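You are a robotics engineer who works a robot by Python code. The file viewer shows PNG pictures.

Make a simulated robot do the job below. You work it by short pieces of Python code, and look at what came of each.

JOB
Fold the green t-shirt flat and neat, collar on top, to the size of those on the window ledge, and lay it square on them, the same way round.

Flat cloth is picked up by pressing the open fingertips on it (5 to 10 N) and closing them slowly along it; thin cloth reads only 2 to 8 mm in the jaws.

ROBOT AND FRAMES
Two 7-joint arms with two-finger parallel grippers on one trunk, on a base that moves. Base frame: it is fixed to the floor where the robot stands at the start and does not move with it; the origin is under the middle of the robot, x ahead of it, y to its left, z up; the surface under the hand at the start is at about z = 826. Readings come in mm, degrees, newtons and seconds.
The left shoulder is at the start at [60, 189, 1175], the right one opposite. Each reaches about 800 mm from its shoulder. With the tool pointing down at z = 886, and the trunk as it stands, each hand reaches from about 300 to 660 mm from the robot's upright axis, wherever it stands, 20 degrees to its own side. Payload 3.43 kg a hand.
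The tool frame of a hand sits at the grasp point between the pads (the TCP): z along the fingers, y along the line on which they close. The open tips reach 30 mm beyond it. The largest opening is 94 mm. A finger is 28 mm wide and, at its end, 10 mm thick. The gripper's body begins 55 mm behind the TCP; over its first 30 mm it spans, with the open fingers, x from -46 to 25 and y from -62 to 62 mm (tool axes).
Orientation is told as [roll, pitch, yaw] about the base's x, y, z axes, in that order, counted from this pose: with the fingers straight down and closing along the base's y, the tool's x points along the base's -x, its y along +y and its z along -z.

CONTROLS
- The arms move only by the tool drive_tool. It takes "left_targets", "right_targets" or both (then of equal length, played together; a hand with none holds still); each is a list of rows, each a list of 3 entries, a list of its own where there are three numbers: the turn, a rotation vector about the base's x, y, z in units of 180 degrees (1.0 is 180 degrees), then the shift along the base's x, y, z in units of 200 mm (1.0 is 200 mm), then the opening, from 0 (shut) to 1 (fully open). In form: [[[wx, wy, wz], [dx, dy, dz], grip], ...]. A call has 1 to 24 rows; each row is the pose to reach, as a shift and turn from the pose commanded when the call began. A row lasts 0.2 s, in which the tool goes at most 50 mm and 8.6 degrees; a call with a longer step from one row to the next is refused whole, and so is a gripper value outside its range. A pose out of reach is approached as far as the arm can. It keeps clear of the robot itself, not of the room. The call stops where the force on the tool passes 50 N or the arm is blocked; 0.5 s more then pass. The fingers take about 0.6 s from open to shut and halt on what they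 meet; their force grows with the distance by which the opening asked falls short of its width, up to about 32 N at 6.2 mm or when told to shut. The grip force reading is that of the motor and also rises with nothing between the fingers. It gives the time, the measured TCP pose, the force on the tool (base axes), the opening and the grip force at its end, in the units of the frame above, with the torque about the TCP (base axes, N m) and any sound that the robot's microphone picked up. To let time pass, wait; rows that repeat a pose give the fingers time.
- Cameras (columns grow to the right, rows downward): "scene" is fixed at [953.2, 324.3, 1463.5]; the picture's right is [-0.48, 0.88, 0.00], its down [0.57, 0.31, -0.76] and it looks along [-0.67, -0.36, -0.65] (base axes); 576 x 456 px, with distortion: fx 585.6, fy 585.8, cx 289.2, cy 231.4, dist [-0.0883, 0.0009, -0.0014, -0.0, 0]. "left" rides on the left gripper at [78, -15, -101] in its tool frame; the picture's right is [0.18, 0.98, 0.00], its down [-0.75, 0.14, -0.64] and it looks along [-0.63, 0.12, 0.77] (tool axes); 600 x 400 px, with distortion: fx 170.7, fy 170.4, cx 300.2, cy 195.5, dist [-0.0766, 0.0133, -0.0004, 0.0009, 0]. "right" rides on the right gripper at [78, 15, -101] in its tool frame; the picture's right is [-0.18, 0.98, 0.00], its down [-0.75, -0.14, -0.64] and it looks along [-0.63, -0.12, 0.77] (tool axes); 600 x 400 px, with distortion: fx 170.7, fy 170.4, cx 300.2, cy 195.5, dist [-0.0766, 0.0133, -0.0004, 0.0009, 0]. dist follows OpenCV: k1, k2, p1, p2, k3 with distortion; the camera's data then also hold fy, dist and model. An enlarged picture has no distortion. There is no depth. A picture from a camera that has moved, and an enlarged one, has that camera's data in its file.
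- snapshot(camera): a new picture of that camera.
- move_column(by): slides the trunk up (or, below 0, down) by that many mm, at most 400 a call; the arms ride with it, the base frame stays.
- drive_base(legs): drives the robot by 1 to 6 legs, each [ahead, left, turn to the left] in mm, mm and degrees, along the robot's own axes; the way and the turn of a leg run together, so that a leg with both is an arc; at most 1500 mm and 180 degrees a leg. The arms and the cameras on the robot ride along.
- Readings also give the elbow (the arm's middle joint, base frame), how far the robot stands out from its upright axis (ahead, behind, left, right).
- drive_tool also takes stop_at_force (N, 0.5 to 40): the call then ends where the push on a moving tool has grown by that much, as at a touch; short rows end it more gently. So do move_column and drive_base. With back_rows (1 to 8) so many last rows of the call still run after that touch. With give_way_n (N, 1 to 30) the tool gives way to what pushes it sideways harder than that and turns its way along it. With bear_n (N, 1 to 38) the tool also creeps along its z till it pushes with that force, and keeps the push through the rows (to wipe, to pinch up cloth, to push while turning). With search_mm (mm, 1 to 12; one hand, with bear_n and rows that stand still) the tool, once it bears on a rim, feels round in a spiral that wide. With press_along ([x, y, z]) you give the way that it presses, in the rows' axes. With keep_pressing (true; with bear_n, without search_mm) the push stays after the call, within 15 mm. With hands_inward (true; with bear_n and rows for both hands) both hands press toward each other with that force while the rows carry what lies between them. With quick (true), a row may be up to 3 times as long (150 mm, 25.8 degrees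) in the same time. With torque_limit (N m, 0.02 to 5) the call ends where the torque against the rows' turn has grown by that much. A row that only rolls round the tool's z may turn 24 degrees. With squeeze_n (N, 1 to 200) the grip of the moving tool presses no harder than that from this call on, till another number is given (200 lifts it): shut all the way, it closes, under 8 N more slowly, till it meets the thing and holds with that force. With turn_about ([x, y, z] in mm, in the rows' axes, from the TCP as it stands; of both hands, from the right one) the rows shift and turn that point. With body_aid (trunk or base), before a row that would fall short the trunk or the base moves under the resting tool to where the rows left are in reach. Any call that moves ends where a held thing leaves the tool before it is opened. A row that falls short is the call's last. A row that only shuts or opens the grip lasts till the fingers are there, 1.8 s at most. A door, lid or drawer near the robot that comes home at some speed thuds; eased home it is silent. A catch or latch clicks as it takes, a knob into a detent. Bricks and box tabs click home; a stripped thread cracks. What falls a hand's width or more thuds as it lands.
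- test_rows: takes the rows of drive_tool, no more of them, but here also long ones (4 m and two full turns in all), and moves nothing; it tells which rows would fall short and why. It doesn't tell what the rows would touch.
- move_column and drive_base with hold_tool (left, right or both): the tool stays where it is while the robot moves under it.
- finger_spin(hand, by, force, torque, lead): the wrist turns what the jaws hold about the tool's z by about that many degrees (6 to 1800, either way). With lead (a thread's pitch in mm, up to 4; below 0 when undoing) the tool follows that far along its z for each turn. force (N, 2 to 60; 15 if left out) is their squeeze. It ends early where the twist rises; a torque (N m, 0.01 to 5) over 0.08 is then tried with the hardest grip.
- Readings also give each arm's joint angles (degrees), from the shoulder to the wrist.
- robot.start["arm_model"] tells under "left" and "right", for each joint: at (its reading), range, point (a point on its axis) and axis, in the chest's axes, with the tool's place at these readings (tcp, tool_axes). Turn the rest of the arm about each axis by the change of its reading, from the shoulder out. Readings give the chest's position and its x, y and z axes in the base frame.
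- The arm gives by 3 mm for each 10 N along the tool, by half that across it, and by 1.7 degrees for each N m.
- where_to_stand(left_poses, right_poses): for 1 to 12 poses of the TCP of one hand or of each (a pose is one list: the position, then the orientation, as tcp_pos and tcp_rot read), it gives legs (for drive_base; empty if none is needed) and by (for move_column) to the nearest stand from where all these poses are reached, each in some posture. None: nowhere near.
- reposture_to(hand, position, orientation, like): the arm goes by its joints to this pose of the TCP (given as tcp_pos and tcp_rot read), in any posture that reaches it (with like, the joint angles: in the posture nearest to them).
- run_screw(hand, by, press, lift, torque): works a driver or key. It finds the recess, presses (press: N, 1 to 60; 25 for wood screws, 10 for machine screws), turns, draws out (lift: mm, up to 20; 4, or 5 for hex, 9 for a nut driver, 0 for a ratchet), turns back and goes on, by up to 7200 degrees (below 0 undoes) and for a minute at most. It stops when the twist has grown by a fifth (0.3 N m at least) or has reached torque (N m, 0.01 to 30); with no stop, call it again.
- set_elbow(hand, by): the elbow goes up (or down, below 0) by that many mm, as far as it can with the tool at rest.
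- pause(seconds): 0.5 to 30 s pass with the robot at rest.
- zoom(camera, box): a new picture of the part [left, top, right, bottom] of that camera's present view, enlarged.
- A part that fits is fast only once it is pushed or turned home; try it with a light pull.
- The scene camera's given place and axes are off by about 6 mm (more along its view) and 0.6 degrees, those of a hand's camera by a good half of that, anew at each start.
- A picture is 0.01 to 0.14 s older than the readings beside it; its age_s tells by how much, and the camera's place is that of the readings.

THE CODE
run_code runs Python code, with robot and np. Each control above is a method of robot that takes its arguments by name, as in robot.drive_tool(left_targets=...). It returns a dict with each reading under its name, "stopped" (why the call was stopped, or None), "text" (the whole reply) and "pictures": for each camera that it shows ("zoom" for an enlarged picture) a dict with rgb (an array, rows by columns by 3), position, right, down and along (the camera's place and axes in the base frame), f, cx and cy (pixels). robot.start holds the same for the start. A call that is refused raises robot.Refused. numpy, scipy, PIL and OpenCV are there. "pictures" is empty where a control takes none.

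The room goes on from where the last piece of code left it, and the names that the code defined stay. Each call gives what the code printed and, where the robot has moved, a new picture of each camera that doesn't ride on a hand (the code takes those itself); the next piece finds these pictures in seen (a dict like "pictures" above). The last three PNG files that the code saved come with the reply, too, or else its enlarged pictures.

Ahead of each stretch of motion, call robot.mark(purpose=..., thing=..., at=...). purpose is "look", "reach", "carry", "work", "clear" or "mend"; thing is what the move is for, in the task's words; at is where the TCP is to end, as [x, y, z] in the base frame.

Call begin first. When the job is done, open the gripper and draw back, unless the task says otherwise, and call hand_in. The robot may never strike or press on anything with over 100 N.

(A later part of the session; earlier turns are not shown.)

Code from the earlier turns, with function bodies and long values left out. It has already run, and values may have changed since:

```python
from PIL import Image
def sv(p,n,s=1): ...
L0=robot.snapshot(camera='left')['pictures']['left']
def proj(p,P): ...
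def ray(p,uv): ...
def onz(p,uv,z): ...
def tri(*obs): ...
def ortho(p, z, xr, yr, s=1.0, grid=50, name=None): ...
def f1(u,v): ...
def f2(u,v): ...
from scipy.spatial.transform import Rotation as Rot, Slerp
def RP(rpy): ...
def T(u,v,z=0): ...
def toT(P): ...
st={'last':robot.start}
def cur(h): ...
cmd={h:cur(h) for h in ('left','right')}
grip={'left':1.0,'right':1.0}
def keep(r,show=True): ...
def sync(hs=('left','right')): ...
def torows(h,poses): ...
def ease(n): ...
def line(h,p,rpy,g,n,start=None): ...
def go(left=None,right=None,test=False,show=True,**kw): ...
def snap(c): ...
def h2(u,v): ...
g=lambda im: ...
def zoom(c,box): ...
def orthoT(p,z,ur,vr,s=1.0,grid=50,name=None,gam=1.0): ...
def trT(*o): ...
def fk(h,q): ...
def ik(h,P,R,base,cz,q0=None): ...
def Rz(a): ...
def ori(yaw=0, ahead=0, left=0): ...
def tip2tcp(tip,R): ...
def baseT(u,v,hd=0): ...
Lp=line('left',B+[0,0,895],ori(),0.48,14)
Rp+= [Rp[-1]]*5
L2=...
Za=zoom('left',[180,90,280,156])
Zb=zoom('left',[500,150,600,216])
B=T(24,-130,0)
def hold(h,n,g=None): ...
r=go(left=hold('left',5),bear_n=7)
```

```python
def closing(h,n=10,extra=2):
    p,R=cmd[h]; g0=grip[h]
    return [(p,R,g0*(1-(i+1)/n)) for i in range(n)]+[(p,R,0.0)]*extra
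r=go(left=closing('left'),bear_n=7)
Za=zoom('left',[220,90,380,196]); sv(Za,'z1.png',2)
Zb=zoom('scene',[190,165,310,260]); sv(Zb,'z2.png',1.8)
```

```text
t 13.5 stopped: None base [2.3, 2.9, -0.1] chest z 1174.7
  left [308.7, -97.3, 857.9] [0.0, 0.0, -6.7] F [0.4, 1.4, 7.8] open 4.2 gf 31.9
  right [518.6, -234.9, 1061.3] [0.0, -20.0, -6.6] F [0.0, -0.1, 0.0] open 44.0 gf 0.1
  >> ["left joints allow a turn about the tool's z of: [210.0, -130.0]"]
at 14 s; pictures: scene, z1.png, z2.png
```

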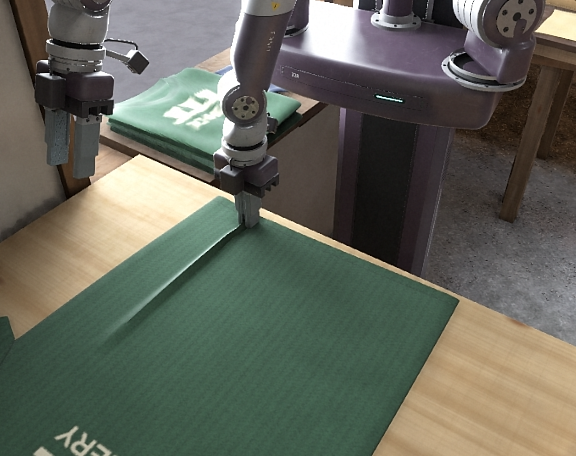

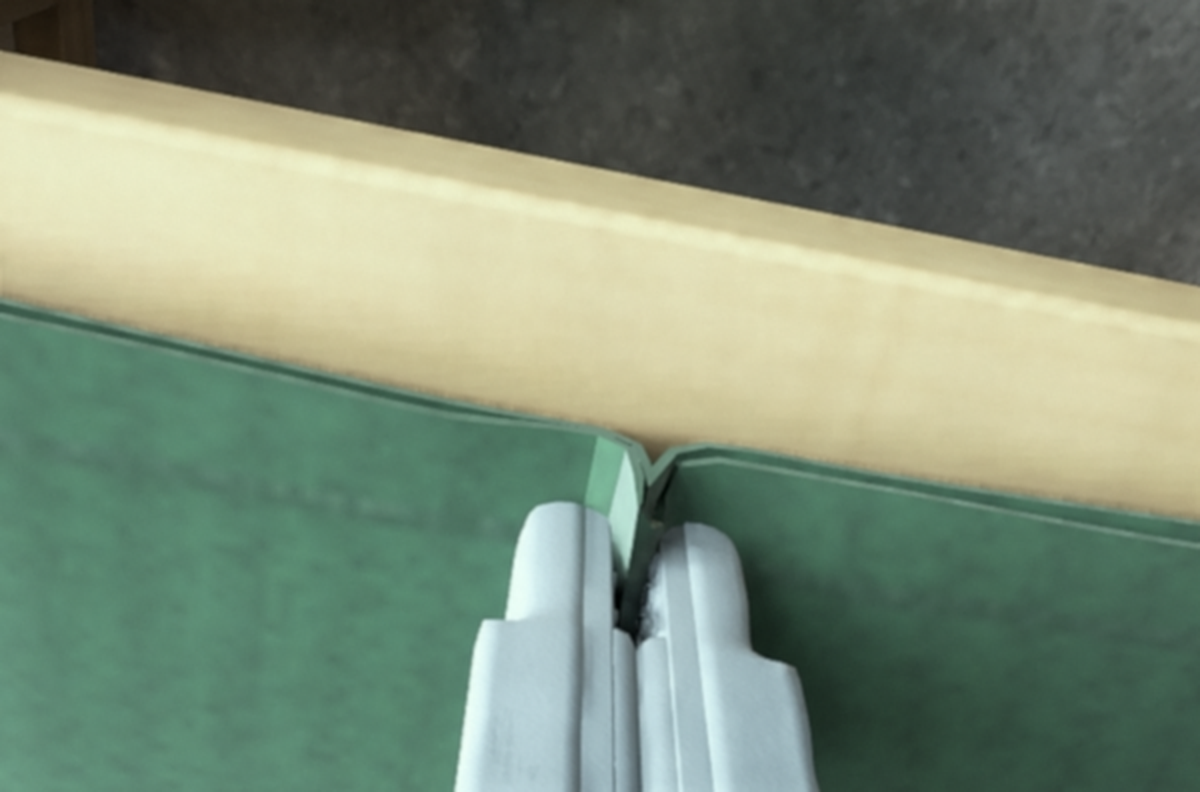

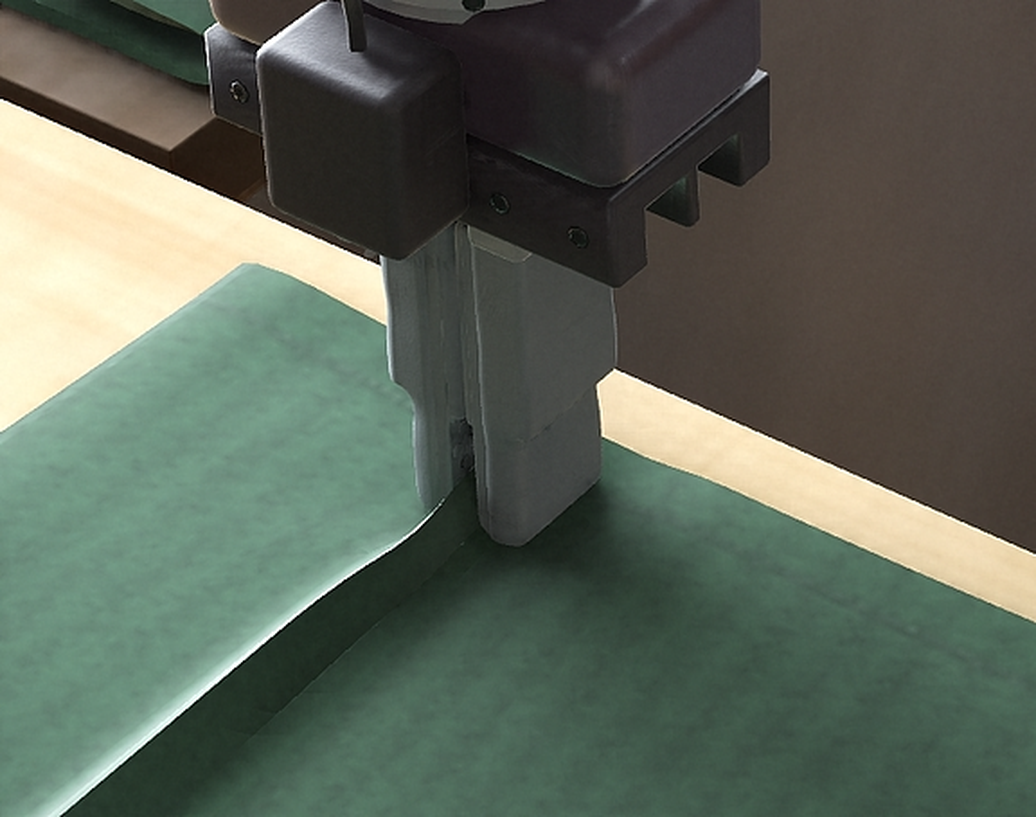

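```python
def spline(h,pts,oris,n,g=None):
    from scipy.interpolate import PchipInterpolator, CubicSpline
    p0,R0_=cmd[h]; P=np.array([p0]+[np.asarray(p,float) for p in pts])
    d=np.r_[0,np.cumsum(np.linalg.norm(np.diff(P,axis=0),axis=1)+1e-3)]; d/=d[-1]
    f=PchipInterpolator(d,P); Rs=[R0_]+[R0_ if o is None else o for o in oris]; sl=Slerp(d,Rot.concatenate(Rs))
    g0=grip[h]; g=g0 if g is None else g
    return [(f(min(t,1)),sl(min(t,1)),g0+(g-g0)*t) for t in ease(n)]
tgt=T(75,-45,1030)
robot.mark(purpose='work',thing='green t-shirt hem',at=[float(x) for x in tgt])
go(left=spline('left',[T(35,-120,915),tgt],[ori(),ori(-5)],10))
L3=snap('left'); sv(L3,'l.png',2)
Za=zoom('left',[220,90,380,196]); sv(Za,'z1.png',2)
```

```text
t 16.2 stopped: None base [2.3, 2.9, -0.1] chest z 1174.6
  left [369.1, -17.8, 1027.6] [0.0, -0.1, -11.0] F [-0.6, 0.0, 0.1] open 4.2 gf 31.9
  right [518.7, -235.1, 1061.2] [0.0, -20.0, -6.6] F [0.1, 0.0, 0.1] open 44.0 gf 0.0
  >> ["left joints allow a turn about the tool's z of: [190.0, -150.0]"]
at 17 s; pictures: scene, l.png, z1.png
```

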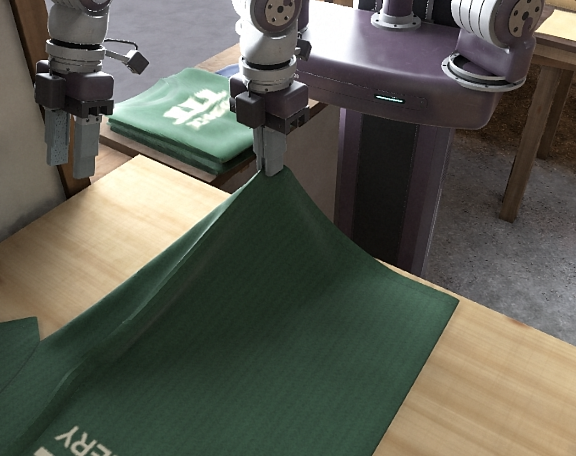

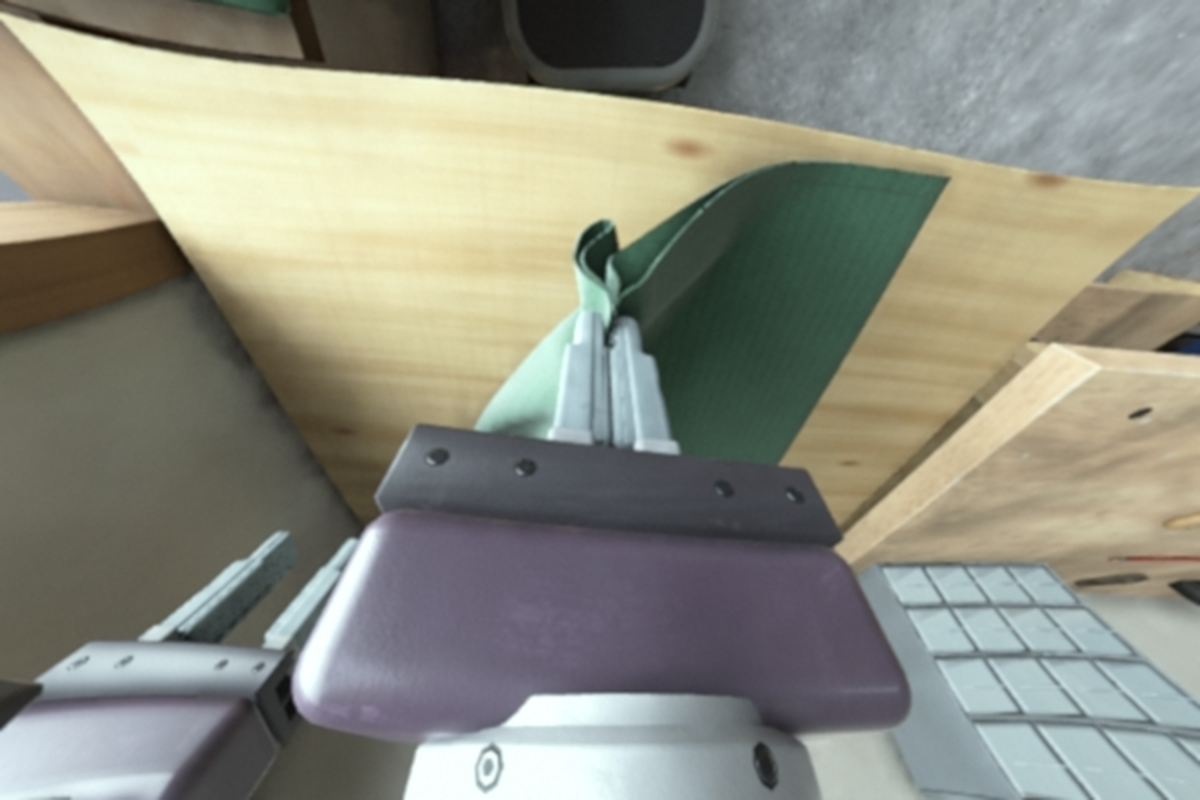

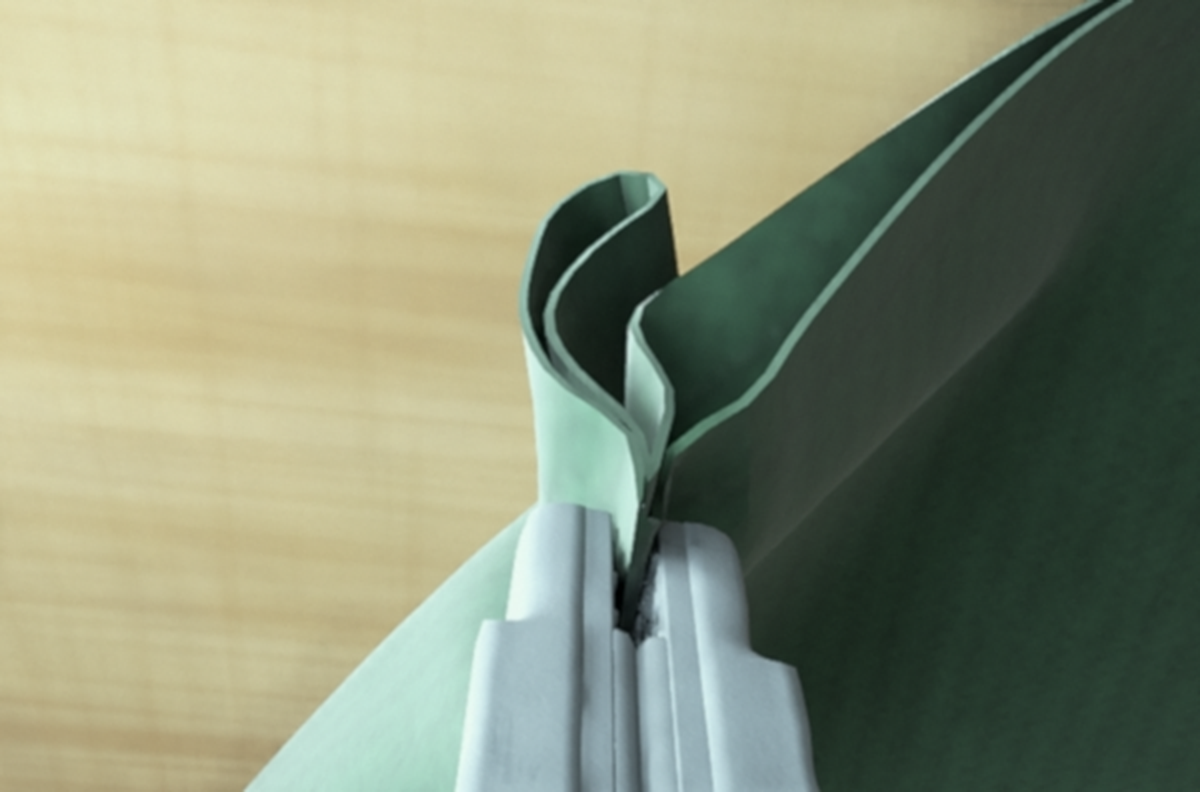

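```python
R2=snap('right'); sv(R2,'r.png',2)
orthoT(R2,825,(200,780),(-450,420),1.3,50,'c.png',0.7)
```

```text
at 17 s; pictures: r.png, c.png
```

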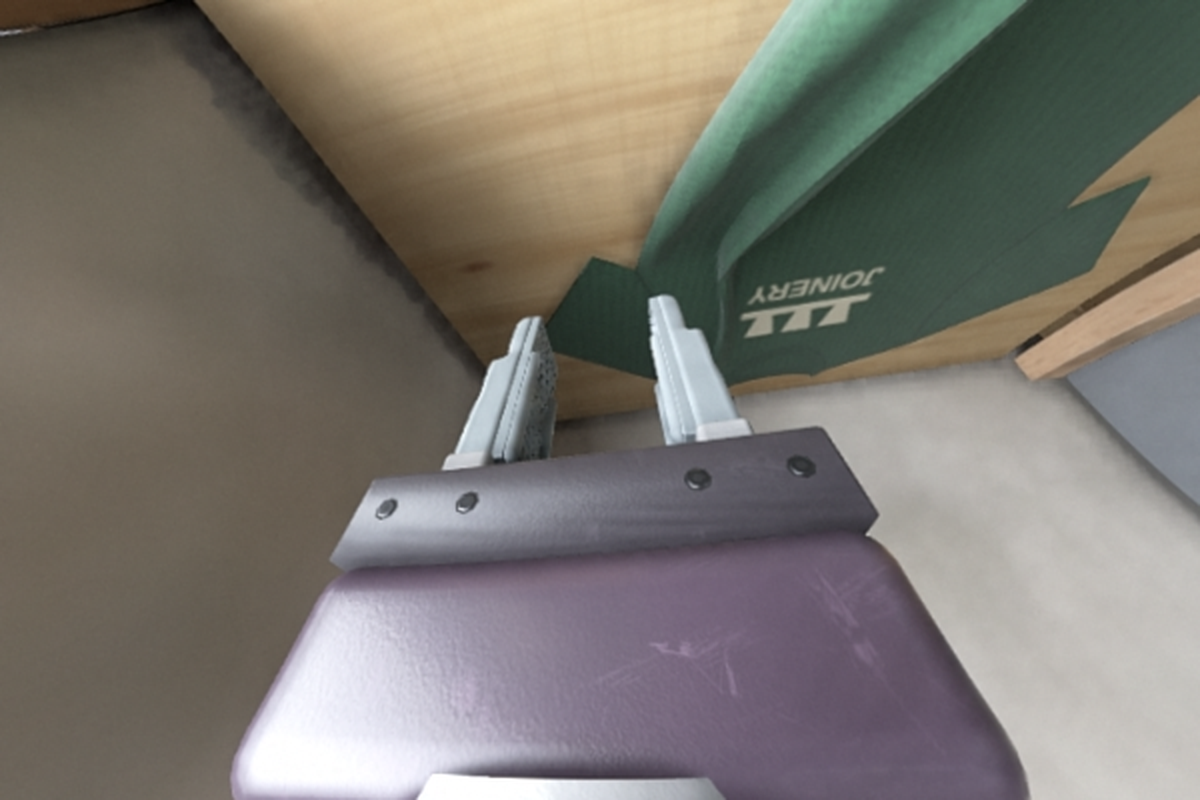

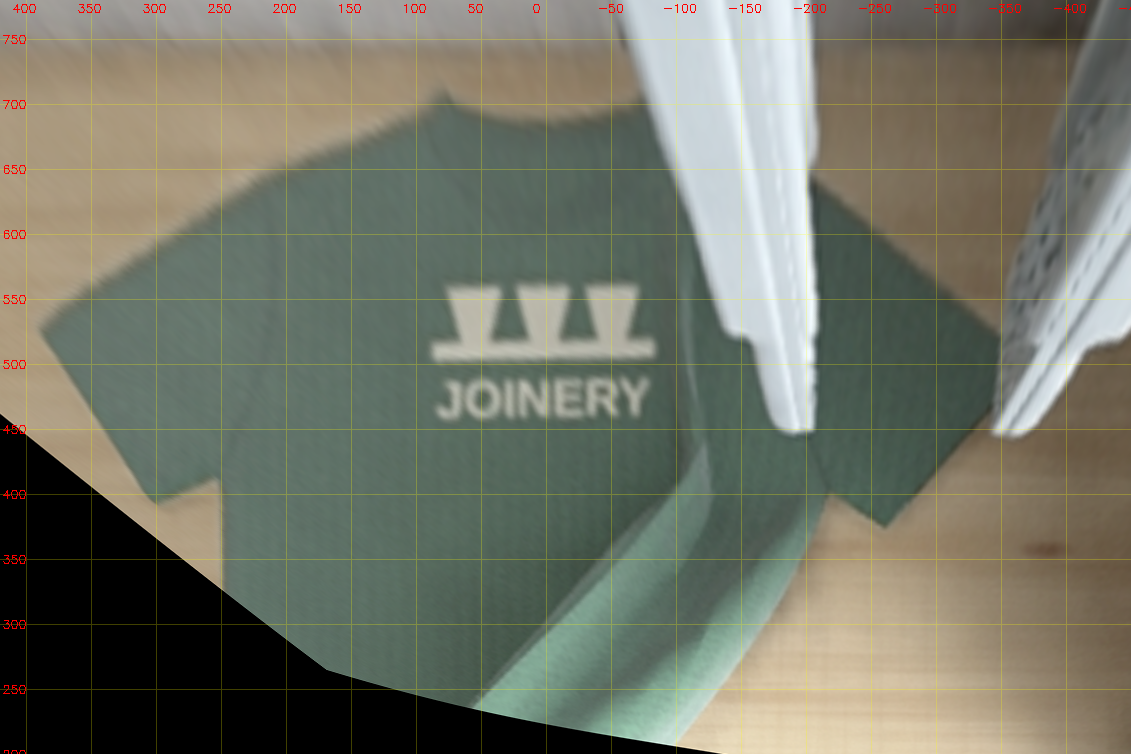

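```python
robot.mark(purpose='reach',thing='green t-shirt shoulder',at=[float(x) for x in T(650,-138,855)])
r=keep(robot.drive_base(legs=[[261,90,-6.3]])); sync()
print(toT([*r['robot x, y, heading'][:2],0]),toT(cur('left')[0]),toT(cur('right')[0]))
R3=snap('right'); sv(R3,'r.png',2)
orthoT(R3,825,(400,780),(-400,200),2,50,'c.png',0.7)
```

```text
t 19.8 stopped: None base [261.3, 80.7, -6.0] chest z 1174.6
  left [625.7, 20.0, 1027.7] [0.0, -0.2, -17.2] F [-0.4, 0.3, 0.2] open 4.2 gf 32.0
  right [751.0, -212.1, 1061.5] [0.0, -20.0, -12.8] F [-0.2, -0.1, 0.1] open 44.0 gf 0.1
[-43.6  41.1   0. ] [ 325.3   21.4 1027.7] [ 475.7 -195.3 1061.5]
at 20 s; pictures: scene, r.png, c.png
```

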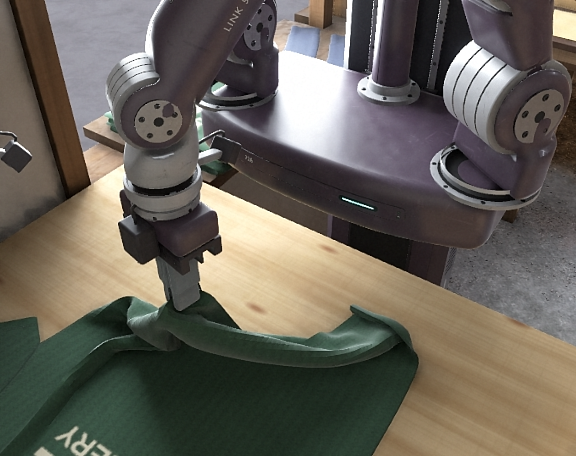

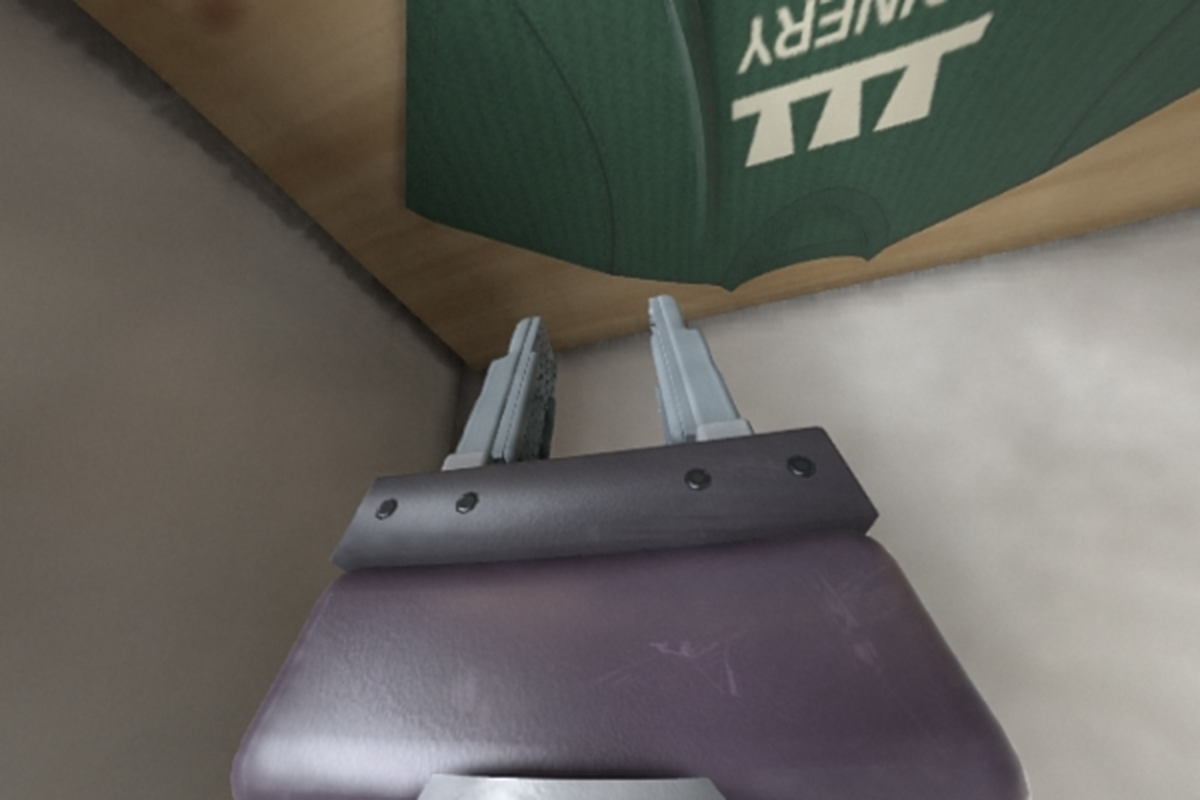

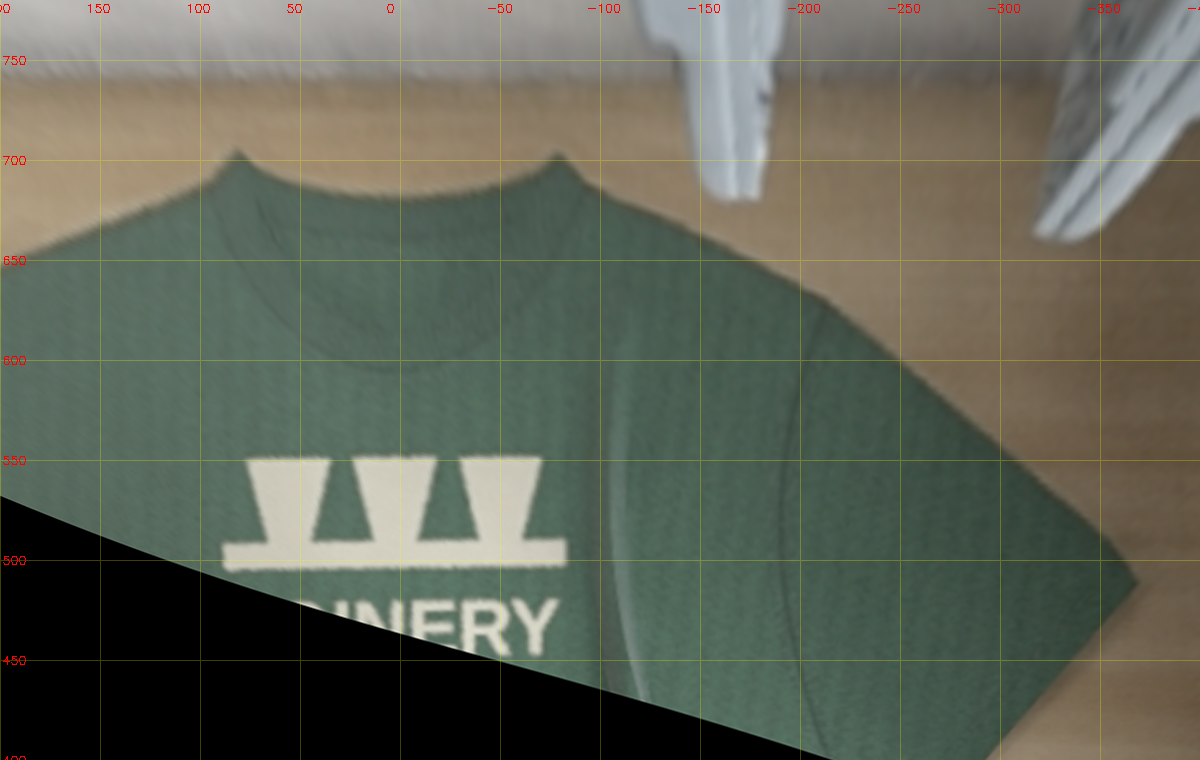

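```python
RA=ori(0,18)
pre=tip2tcp(T(643,-137,862),RA)
Rp=line('right',pre,RA,0.48,9)
r=go(right=Rp,test=True)
if 'every row' in r['text']:
    go(right=Rp)
    R4=snap('right'); sv(R4,'r.png',2)
    orthoT(R4,827,(540,740),(-280,60),3.5,20,'c.png',0.7)
    print(toT(cur('right')[0]),toT(pre))
```

```text
every row is in reach
t 22.4 stopped: None base [261.2, 80.7, -6.0] chest z 1174.6
  left [625.9, 20.0, 1027.6] [0.0, -0.1, -17.2] F [-0.6, 0.4, 0.0] open 4.2 gf 31.7
  right [914.7, -171.8, 890.5] [0.1, -17.9, -6.5] F [-0.3, 0.2, 0.0] open 44.0 gf 0.1
  >> ["right joints allow a turn about the tool's z of: [170.0, -170.0]"]
[ 633.9 -137.   890.5] [ 633.7 -137.   890.5]
at 22 s; pictures: scene, r.png, c.png
```

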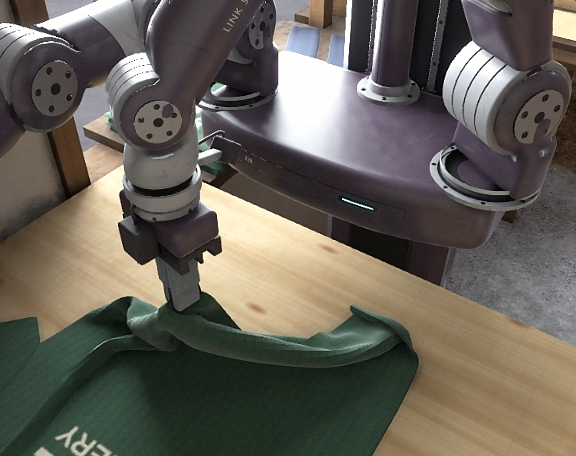

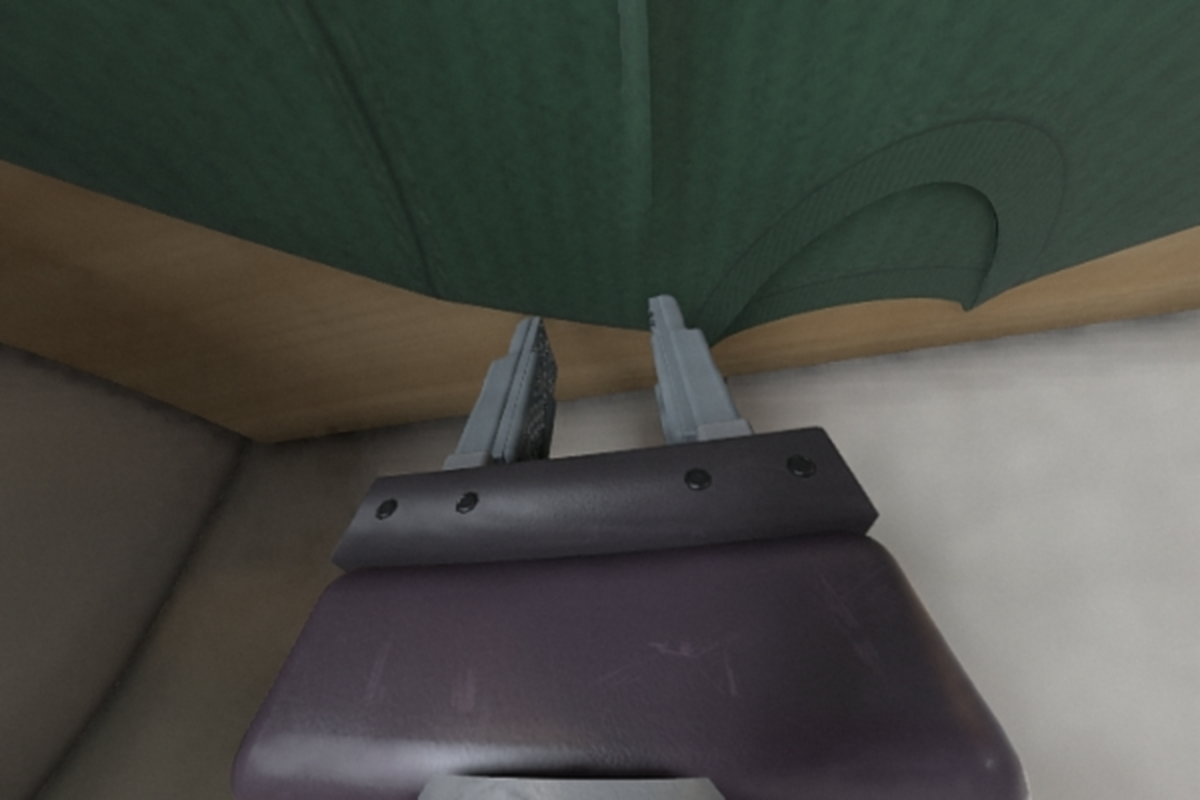

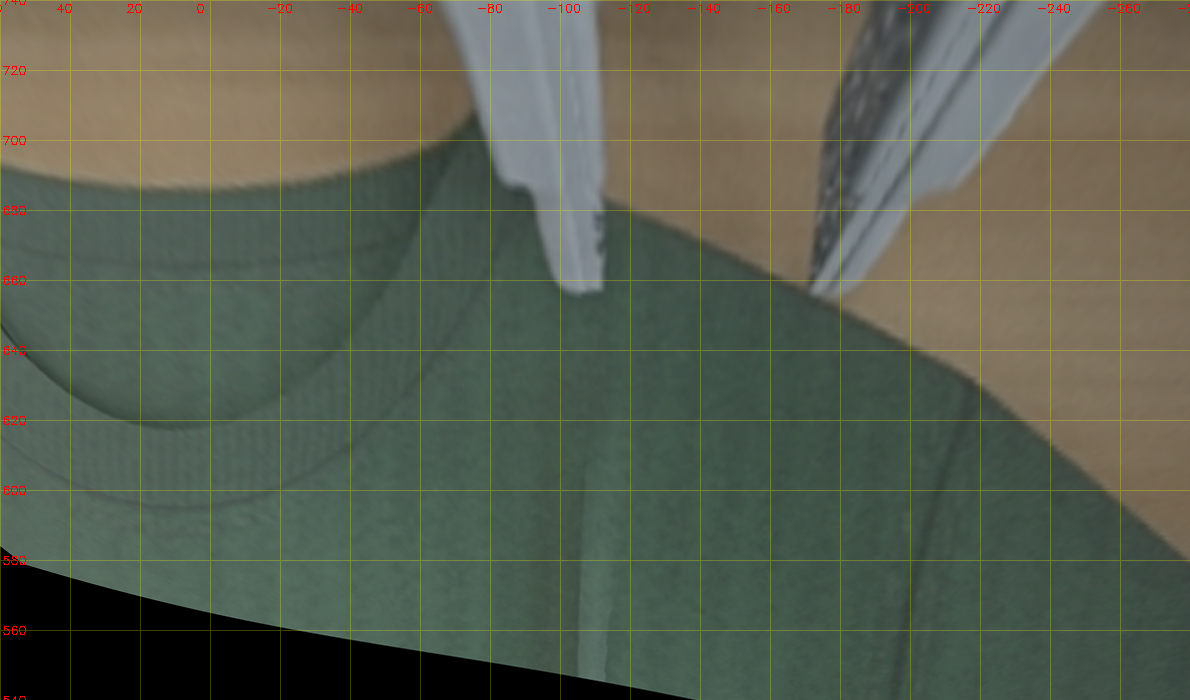

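```python
go(right=line('right',tip2tcp(T(651,-135,836),RA),RA,0.48,3),show=False)
print(st['last']['right_tcp_pos'],st['last']['right_force'])
r=go(right=hold('right',4),bear_n=7,press_along=[0,0,-1])
if r['right_force'][2]>4:
    r=go(right=closing('right'),bear_n=7,press_along=[0,0,-1])
    Za=zoom('right',[200,70,400,203]); Image.fromarray(g(Za['rgb'])).resize((1200,800),Image.LANCZOS).save('z1.png')
print(toT(cur('right')[0]))
```

```text
[922.7, -170.4, 868.9] [-2.2, -0.5, 8.5]
t 24.3 stopped: None base [261.2, 80.7, -6.0] chest z 1174.7
  left [625.5, 20.3, 1027.4] [0.0, -0.2, -17.2] F [-1.1, -0.1, -0.2] open 4.2 gf 32.4
  right [922.8, -170.5, 868.9] [0.0, -18.0, -6.6] F [-1.6, -0.3, 6.7] open 44.0 gf 0.1
  >> ["right joints allow a turn about the tool's z of: [170.0, -170.0]"]
t 33.3 stopped: None base [261.2, 80.7, -6.0] chest z 1174.7
  left [625.6, 20.4, 1027.5] [-0.1, -0.2, -17.2] F [-0.6, 0.4, 0.1] open 4.2 gf 32.2
  right [923.1, -170.2, 868.9] [0.2, -18.3, -6.7] F [-0.1, 1.0, 6.6] open 5.3 gf 5.9
  >> ["right joints allow a turn about the tool's z of: [170.0, -170.0]"]
[ 642.1 -134.5  868.9]
at 33 s; pictures: scene, z1.png
```

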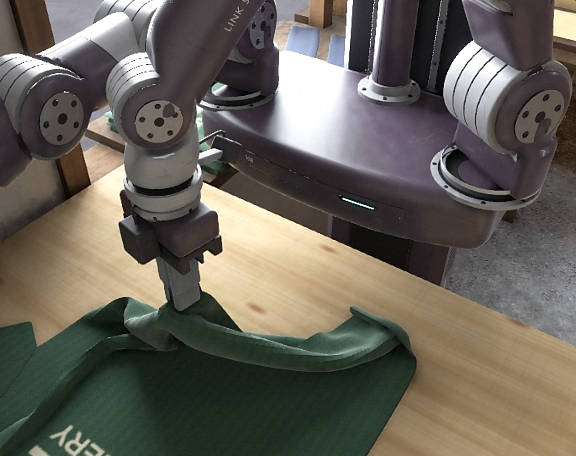

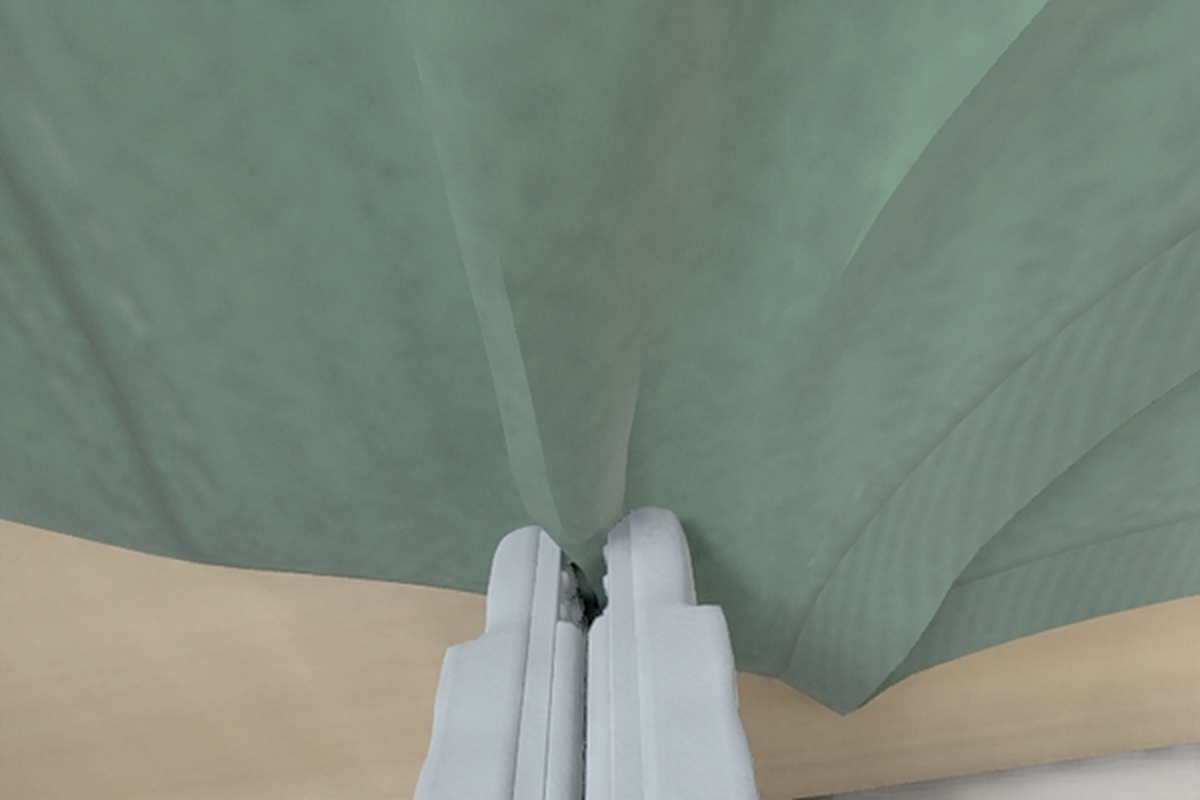

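```python
print(r['text'])
q=robot.snapshot(camera='right'); print(q['text'])
```

```text
clock: 33.3
left_tcp_pos: [625.6, 20.4, 1027.5]
left_tcp_rot: [-0.1, -0.2, -17.2]
left_force: [-0.6, 0.4, 0.1]
left_mean force: [-0.68, 0.0, -0.1]
left_wrist_torque: [-0.05, -0.05, 0.04]
left_opening: 4.2
left_gripper_force: 32.2
left_joint angles: [-33.9, 16.4, 24.4, 101.1, -0.1, 37.9, 23.0]
left_elbow: [475.2, 146.1, 1424.9]
right_tcp_pos: [923.1, -170.2, 868.9]
right_tcp_rot: [0.2, -18.3, -6.7]
right_force: [-0.1, 1.0, 6.6]
right_mean force: [-0.33, 0.48, 6.95]
right_wrist_torque: [0.04, 0.0, -0.02]
right_opening: 5.3
right_gripper_force: 5.9
right_joint angles: [-1.4, 80.0, 1.4, 43.8, -0.6, 36.5, 2.3]
right_elbow: [618.2, -143.0, 1192.0]
right joints allow a turn about the tool's z of: [170.0, -170.0]
trunk travel left (down, up): [-747.0, 243.0]
robot x, y, heading: [261.2, 80.7, -6.0]
stands out: [710.0, 250.0, 280.0, 260.0]
chest position: [262.8, 77.1, 1174.7]
chest axes: [[0.9941, -0.1086, -0.0014], [0.1086, 0.9941, 0.0002], [0.0014, -0.0004, 1.0]]
taken
at 33 s; pictures: none, as the robot has not moved
```

```python
r=go(right=hold('right',2,0.0))
Za=zoom('right',[240,100,360,180]); Image.fromarray(g(Za['rgb'])).resize((1200,800),Image.LANCZOS).save('z1.png')
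```

```text
t 33.8 stopped: None base [261.2, 80.7, -6.0] chest z 1174.7
  left [625.6, 20.4, 1027.5] [-0.1, -0.2, -17.2] F [-0.7, 0.6, -0.1] open 4.2 gf 31.8
  right [923.1, -170.2, 868.9] [0.2, -18.3, -6.7] F [-0.2, 0.8, 6.7] open 5.3 gf 4.9
  >> ["right joints allow a turn about the tool's z of: [170.0, -170.0]"]
at 34 s; pictures: scene, z1.png
```

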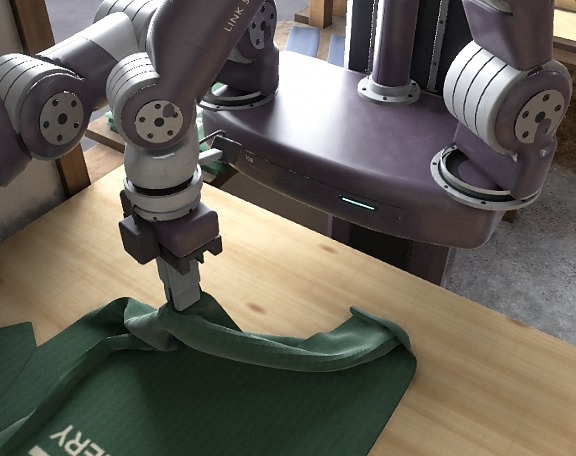

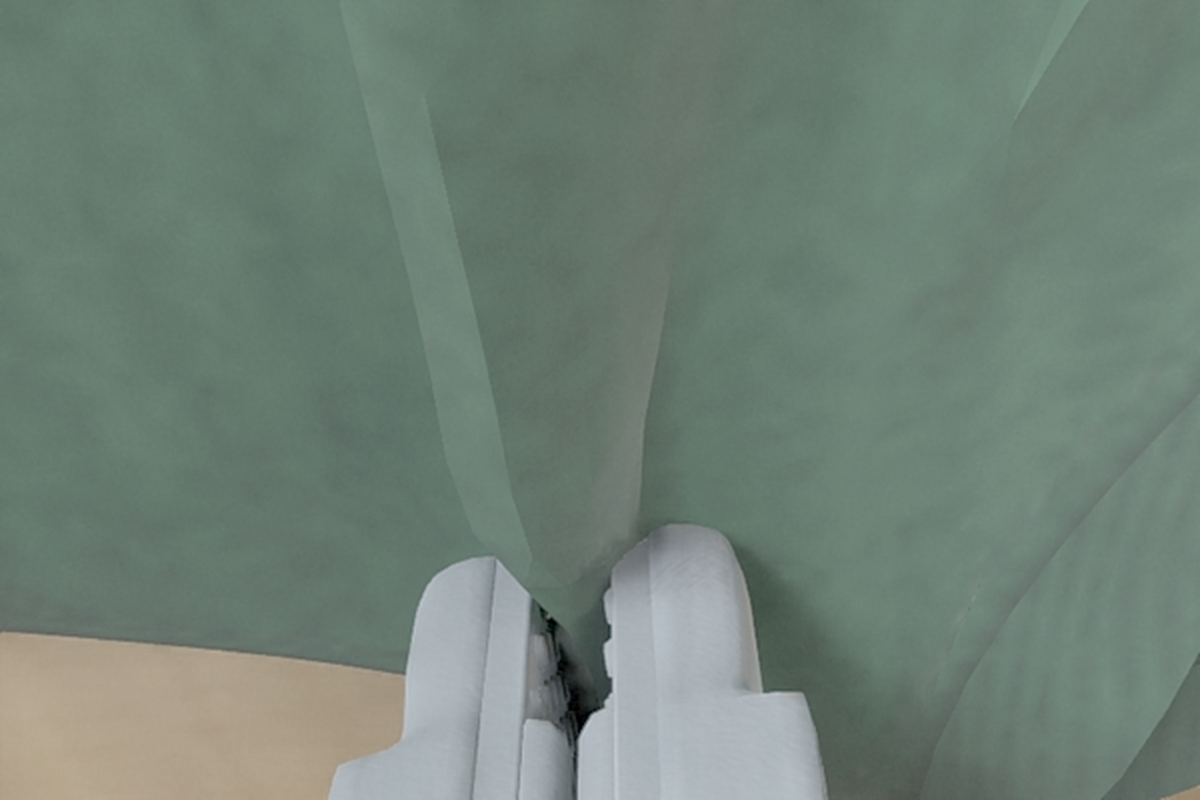

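```python
r=go(right=hold('right',3,0.0),squeeze_n=30)
```

```text
t 34.5 stopped: None base [261.2, 80.7, -6.0] chest z 1174.7
  left [625.6, 20.4, 1027.5] [-0.1, -0.2, -17.2] F [-0.3, 0.3, -0.2] open 4.2 gf 32.9
  right [923.1, -170.2, 868.9] [0.2, -18.3, -6.7] F [-0.1, 0.9, 6.7] open 5.3 gf 6.0
  >> ["right joints allow a turn about the tool's z of: [170.0, -170.0]"]
at 35 s; pictures: scene
```

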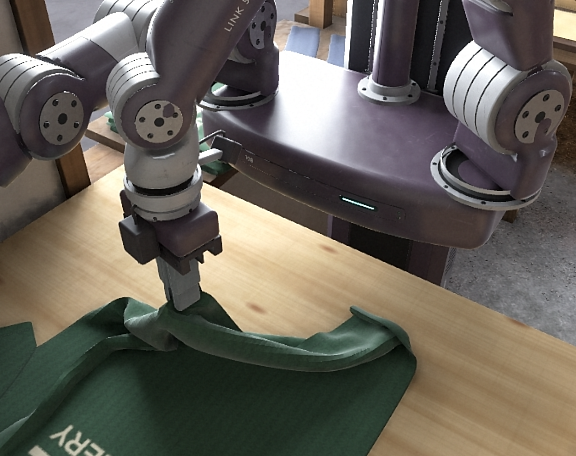

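```python
robot.mark(purpose='mend',thing='green t-shirt shoulder',at=[float(x) for x in cur('right')[0]])
r=go(right=hold('right',1,0.14)+hold('right',3,0.0),squeeze_n=200)
Za=zoom('right',[240,100,360,180]); Image.fromarray(g(Za['rgb'])).resize((1200,800),Image.LANCZOS).save('z1.png')
```

```text
t 41.4 stopped: None base [261.2, 80.7, -6.0] chest z 1174.4
  left [625.8, 20.0, 1027.3] [0.0, -0.1, -17.2] F [-0.5, 0.4, -0.2] open 4.2 gf 32.1
  right [923.7, -170.5, 869.7] [0.2, -17.9, -6.7] F [-0.2, 0.0, 1.1] open 4.9 gf 8.3
  >> ["right joints allow a turn about the tool's z of: [170.0, -170.0]"]
at 41 s; pictures: scene, z1.png
```

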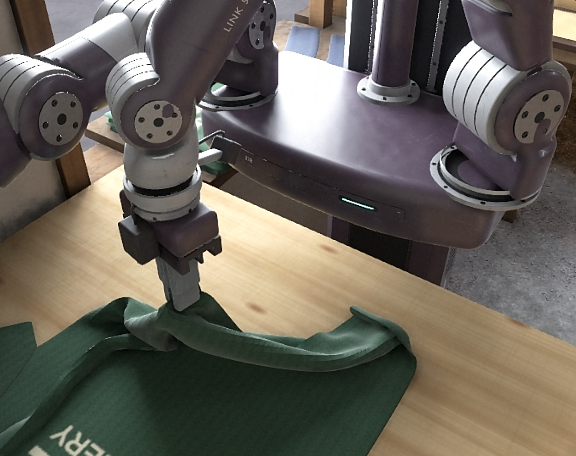

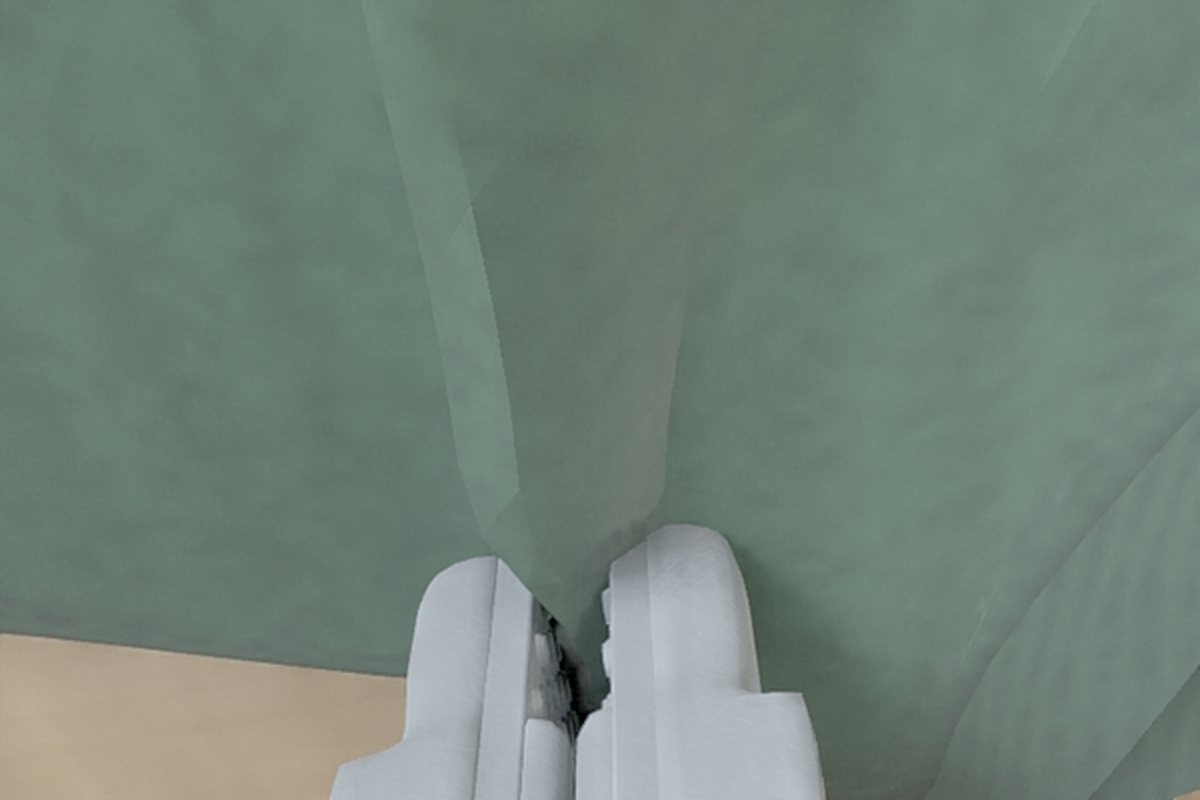

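```python
def chk(path,base,cz):
    out=[];q={'left':None,'right':None}
    for (u,z,tl) in path:
        row=[]
        for h,v in (('left',281),('right',-345)):
            R=ori(-90,tl); q[h],e=ik(h,tip2tcp(T(u,v,z),R),R,base,cz,q[h]); row.append((round(e,1),np.round(q[h]).astype(int).tolist()))
        out.append(row); print((u,z,tl),row)
for u0 in (-250,):
  for cz in (1415,1300):
    print(u0,cz)
    chk([(100,1350,30),(100,1350,45),(220,1230,35),(345,1100,30),(345,1100,40),(200,960,30),(70,845,20),(70,845,40)],baseT(u0,-32),cz)
```

```text
-250 1415
(100, 1350, 30) [(0.0, [36, -17, 21, 131, 43, 25, -162]), (0.0, [35, -15, 18, 133, 44, 25, 17])]
(100, 1350, 45) [(54.2, [34, -17, 12, 140, 57, 21, -171]), (0.0, [45, -17, 21, 143, 94, 30, -39])]
(220, 1230, 35) [(4.4, [24, -17, 79, 79, 62, 15, -171]), (0.0, [24, 6, 43, 107, 119, 15, -50])]
(345, 1100, 30) [(0.0, [17, 38, 52, 56, 57, 10, -161]), (0.0, [16, 52, 20, 82, 109, 9, -33])]
(345, 1100, 40) [(0.0, [18, 26, 92, 19, 68, 12, -171]), (0.0, [18, 41, 44, 72, 143, 19, -68])]
(200, 960, 30) [(42.3, [22, 41, 94, 18, 61, 10, -171]), (0.0, [24, 50, 59, 70, 155, 29, -89])]
(70, 845, 20) [(50.2, [30, 68, 94, 3, 52, 8, -171]), (0.0, [34, 70, 63, 60, 158, 31, -104])]
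(70, 845, 40) [(146.0, [29, 65, 94, 3, 56, 8, -171]), (0.0, [48, 80, 65, 53, 143, 54, -107])]
-250 1300
(100, 1350, 30) [(0.0, [36, -17, 3, 125, 23, 47, -138]), (0.0, [35, -16, 1, 126, 23, 47, 42])]
(100, 1350, 45) [(0.0, [45, -17, -7, 142, 52, 39, -170]), (0.0, [45, -17, -7, 142, 52, 39, 11])]
(220, 1230, 35) [(0.0, [24, 11, 2, 126, 58, 16, -168]), (0.0, [24, 11, 2, 126, 58, 16, 12])]
(345, 1100, 30) [(0.0, [17, 46, -1, 99, 49, 11, -152]), (0.0, [16, 46, -1, 100, 49, 11, 28])]
(345, 1100, 40) [(0.0, [18, 11, 67, 58, 68, 12, -171]), (0.0, [18, 15, 60, 65, 80, 12, -3])]
(200, 960, 30) [(28.7, [23, 5, 94, 52, 61, 11, -171]), (0.0, [24, 5, 94, 59, 113, 13, -45])]
(70, 845, 20) [(61.9, [29, 25, 94, 49, 53, 6, -171]), (0.0, [34, 25, 94, 62, 147, 21, -92])]
(70, 845, 40) [(156.6, [30, 30, 94, 38, 54, 10, -171]), (0.0, [48, 37, 94, 62, 141, 49, -103])]
at 41 s; pictures: none, as the robot has not moved
```

```python
def ori_in(h,u,v,a,bu,bv,yaw=-90):
    sv_=bv+(189 if h=='left' else -189); al=np.arctan2(v-sv_,u-(bu+59))
    l=np.degrees(np.arcsin(np.clip(np.tan(al)*np.tan(np.radians(a)),-.8,.8)))
    return ori(yaw,a,l),l
def chk(path,bu,bv,cz):
    q={'left':None,'right':None}
    for (u,z,tl) in path:
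        row=[]
        for h,v in (('left',281),('right',-345)):
            R,l=ori_in(h,u,v,tl,bu,bv); q[h],e=ik(h,tip2tcp(T(u,v,z),R),R,baseT(bu,bv),cz,q[h]); row.append((round(e,1),round(l),np.round(q[h]).astype(int).tolist()))
        print((u,z,tl),row)
for cz in (1415,1300,1250):
    print(cz)
    chk([(110,1350,25),(110,1350,35),(220,1230,30),(345,1100,25),(200,960,25),(70,845,25),(70,845,35)],-270,41,cz)
```

```text
1415
(110, 1350, 25) [(0.0, 4, [9, -16, 21, 129, 0, 21, -100]), (0.0, -17, [31, -4, 13, 127, 0, 14, 55])]
(110, 1350, 35) [(0.0, 6, [9, -17, 17, 140, 1, 5, -102]), (0.0, -25, [31, -9, 19, 135, 1, -7, 50])]
(220, 1230, 30) [(0.0, 4, [7, 17, 24, 116, 0, -6, -98]), (0.0, -15, [25, 22, 21, 111, 0, -7, 61])]
(345, 1100, 25) [(0.0, 2, [5, 55, 15, 79, 0, 6, -96]), (0.0, -10, [20, 61, 11, 73, 0, 9, 69])]
(200, 960, 25) [(0.0, 3, [7, 61, 33, 89, 0, -28, -98]), (0.0, -13, [26, 65, 28, 84, 0, -26, 61])]
(70, 845, 25) [(0.0, 5, [10, 82, 43, 80, 0, -50, -101]), (0.0, -19, [35, 85, 37, 76, 0, -49, 51])]
(70, 845, 35) [(0.0, 7, [10, 87, 46, 76, 0, -65, -103]), (0.0, -29, [35, 92, 40, 70, 0, -67, 45])]
1300
(110, 1350, 25) [(0.0, 4, [9, -17, 6, 119, 0, 46, -100]), (0.0, -17, [31, -8, 2, 117, 0, 39, 55])]
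(110, 1350, 35) [(0.0, 6, [9, -17, -5, 135, 0, 32, -101]), (0.0, -25, [31, -16, 5, 128, 0, 21, 51])]
(220, 1230, 30) [(0.0, 4, [7, 11, 4, 121, 0, 14, -98]), (0.0, -15, [25, 12, 11, 111, 0, 13, 62])]
(345, 1100, 25) [(0.0, 2, [5, 45, 3, 91, 0, 16, -96]), (0.0, -10, [20, 47, 7, 80, 0, 19, 68])]
(200, 960, 25) [(0.0, 3, [7, 45, 23, 111, 0, -24, -98]), (0.0, -13, [26, 45, 27, 100, 0, -20, 61])]
(70, 845, 25) [(0.0, 5, [10, 62, 40, 108, 0, -55, -101]), (0.0, -19, [35, 60, 43, 98, 0, -52, 51])]
(70, 845, 35) [(0.0, 7, [10, 66, 46, 105, 0, -72, -103]), (0.0, -29, [35, 65, 49, 93, 0, -72, 45])]
1250
(110, 1350, 25) [(6.8, 4, [9, -9, -12, 121, 0, 54, -100]), (0.0, -17, [31, -7, -2, 110, 0, 50, 55])]
(110, 1350, 35) [(0.0, 6, [9, -15, -12, 128, 0, 43, -101]), (0.0, -25, [31, -16, 1, 121, 0, 32, 51])]
(220, 1230, 30) [(0.0, 4, [7, 9, -3, 120, 0, 24, -98]), (0.0, -15, [25, 9, 7, 108, 0, 22, 61])]
(345, 1100, 25) [(0.0, 2, [5, 42, -2, 92, 0, 23, -96]), (0.0, -10, [20, 43, 5, 80, 0, 26, 68])]
(200, 960, 25) [(0.0, 3, [7, 38, 18, 118, 0, -18, -98]), (0.0, -13, [26, 36, 26, 105, 0, -15, 61])]
(70, 845, 25) [(0.0, 5, [10, 52, 38, 118, 0, -54, -101]), (0.0, -19, [35, 48, 44, 106, 0, -50, 51])]
(70, 845, 35) [(0.0, 7, [10, 56, 45, 115, 0, -72, -103]), (0.0, -29, [35, 53, 52, 102, 0, -72, 45])]
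at 41 s; pictures: none, as the robot has not moved
```

```python
robot.mark(purpose='work',thing='green t-shirt',at=[float(x) for x in cur('right')[0]+[0,0,125]])
r=keep(robot.move_column(by=125)); sync()
R5=snap('right'); sv(R5,'r.png',2)
L5=snap('left'); sv(L5,'l.png',2)
```

```text
t 43.4 stopped: None base [261.2, 80.7, -6.0] chest z 1300.0
  left [626.5, 20.0, 1151.7] [0.0, -0.1, -17.2] F [-0.7, 0.2, -0.3] open 4.2 gf 31.9
  right [923.9, -171.0, 993.2] [0.3, -17.9, -6.7] F [-0.5, 0.6, 0.2] open 4.9 gf 8.0
at 44 s; pictures: scene, r.png, l.png
```

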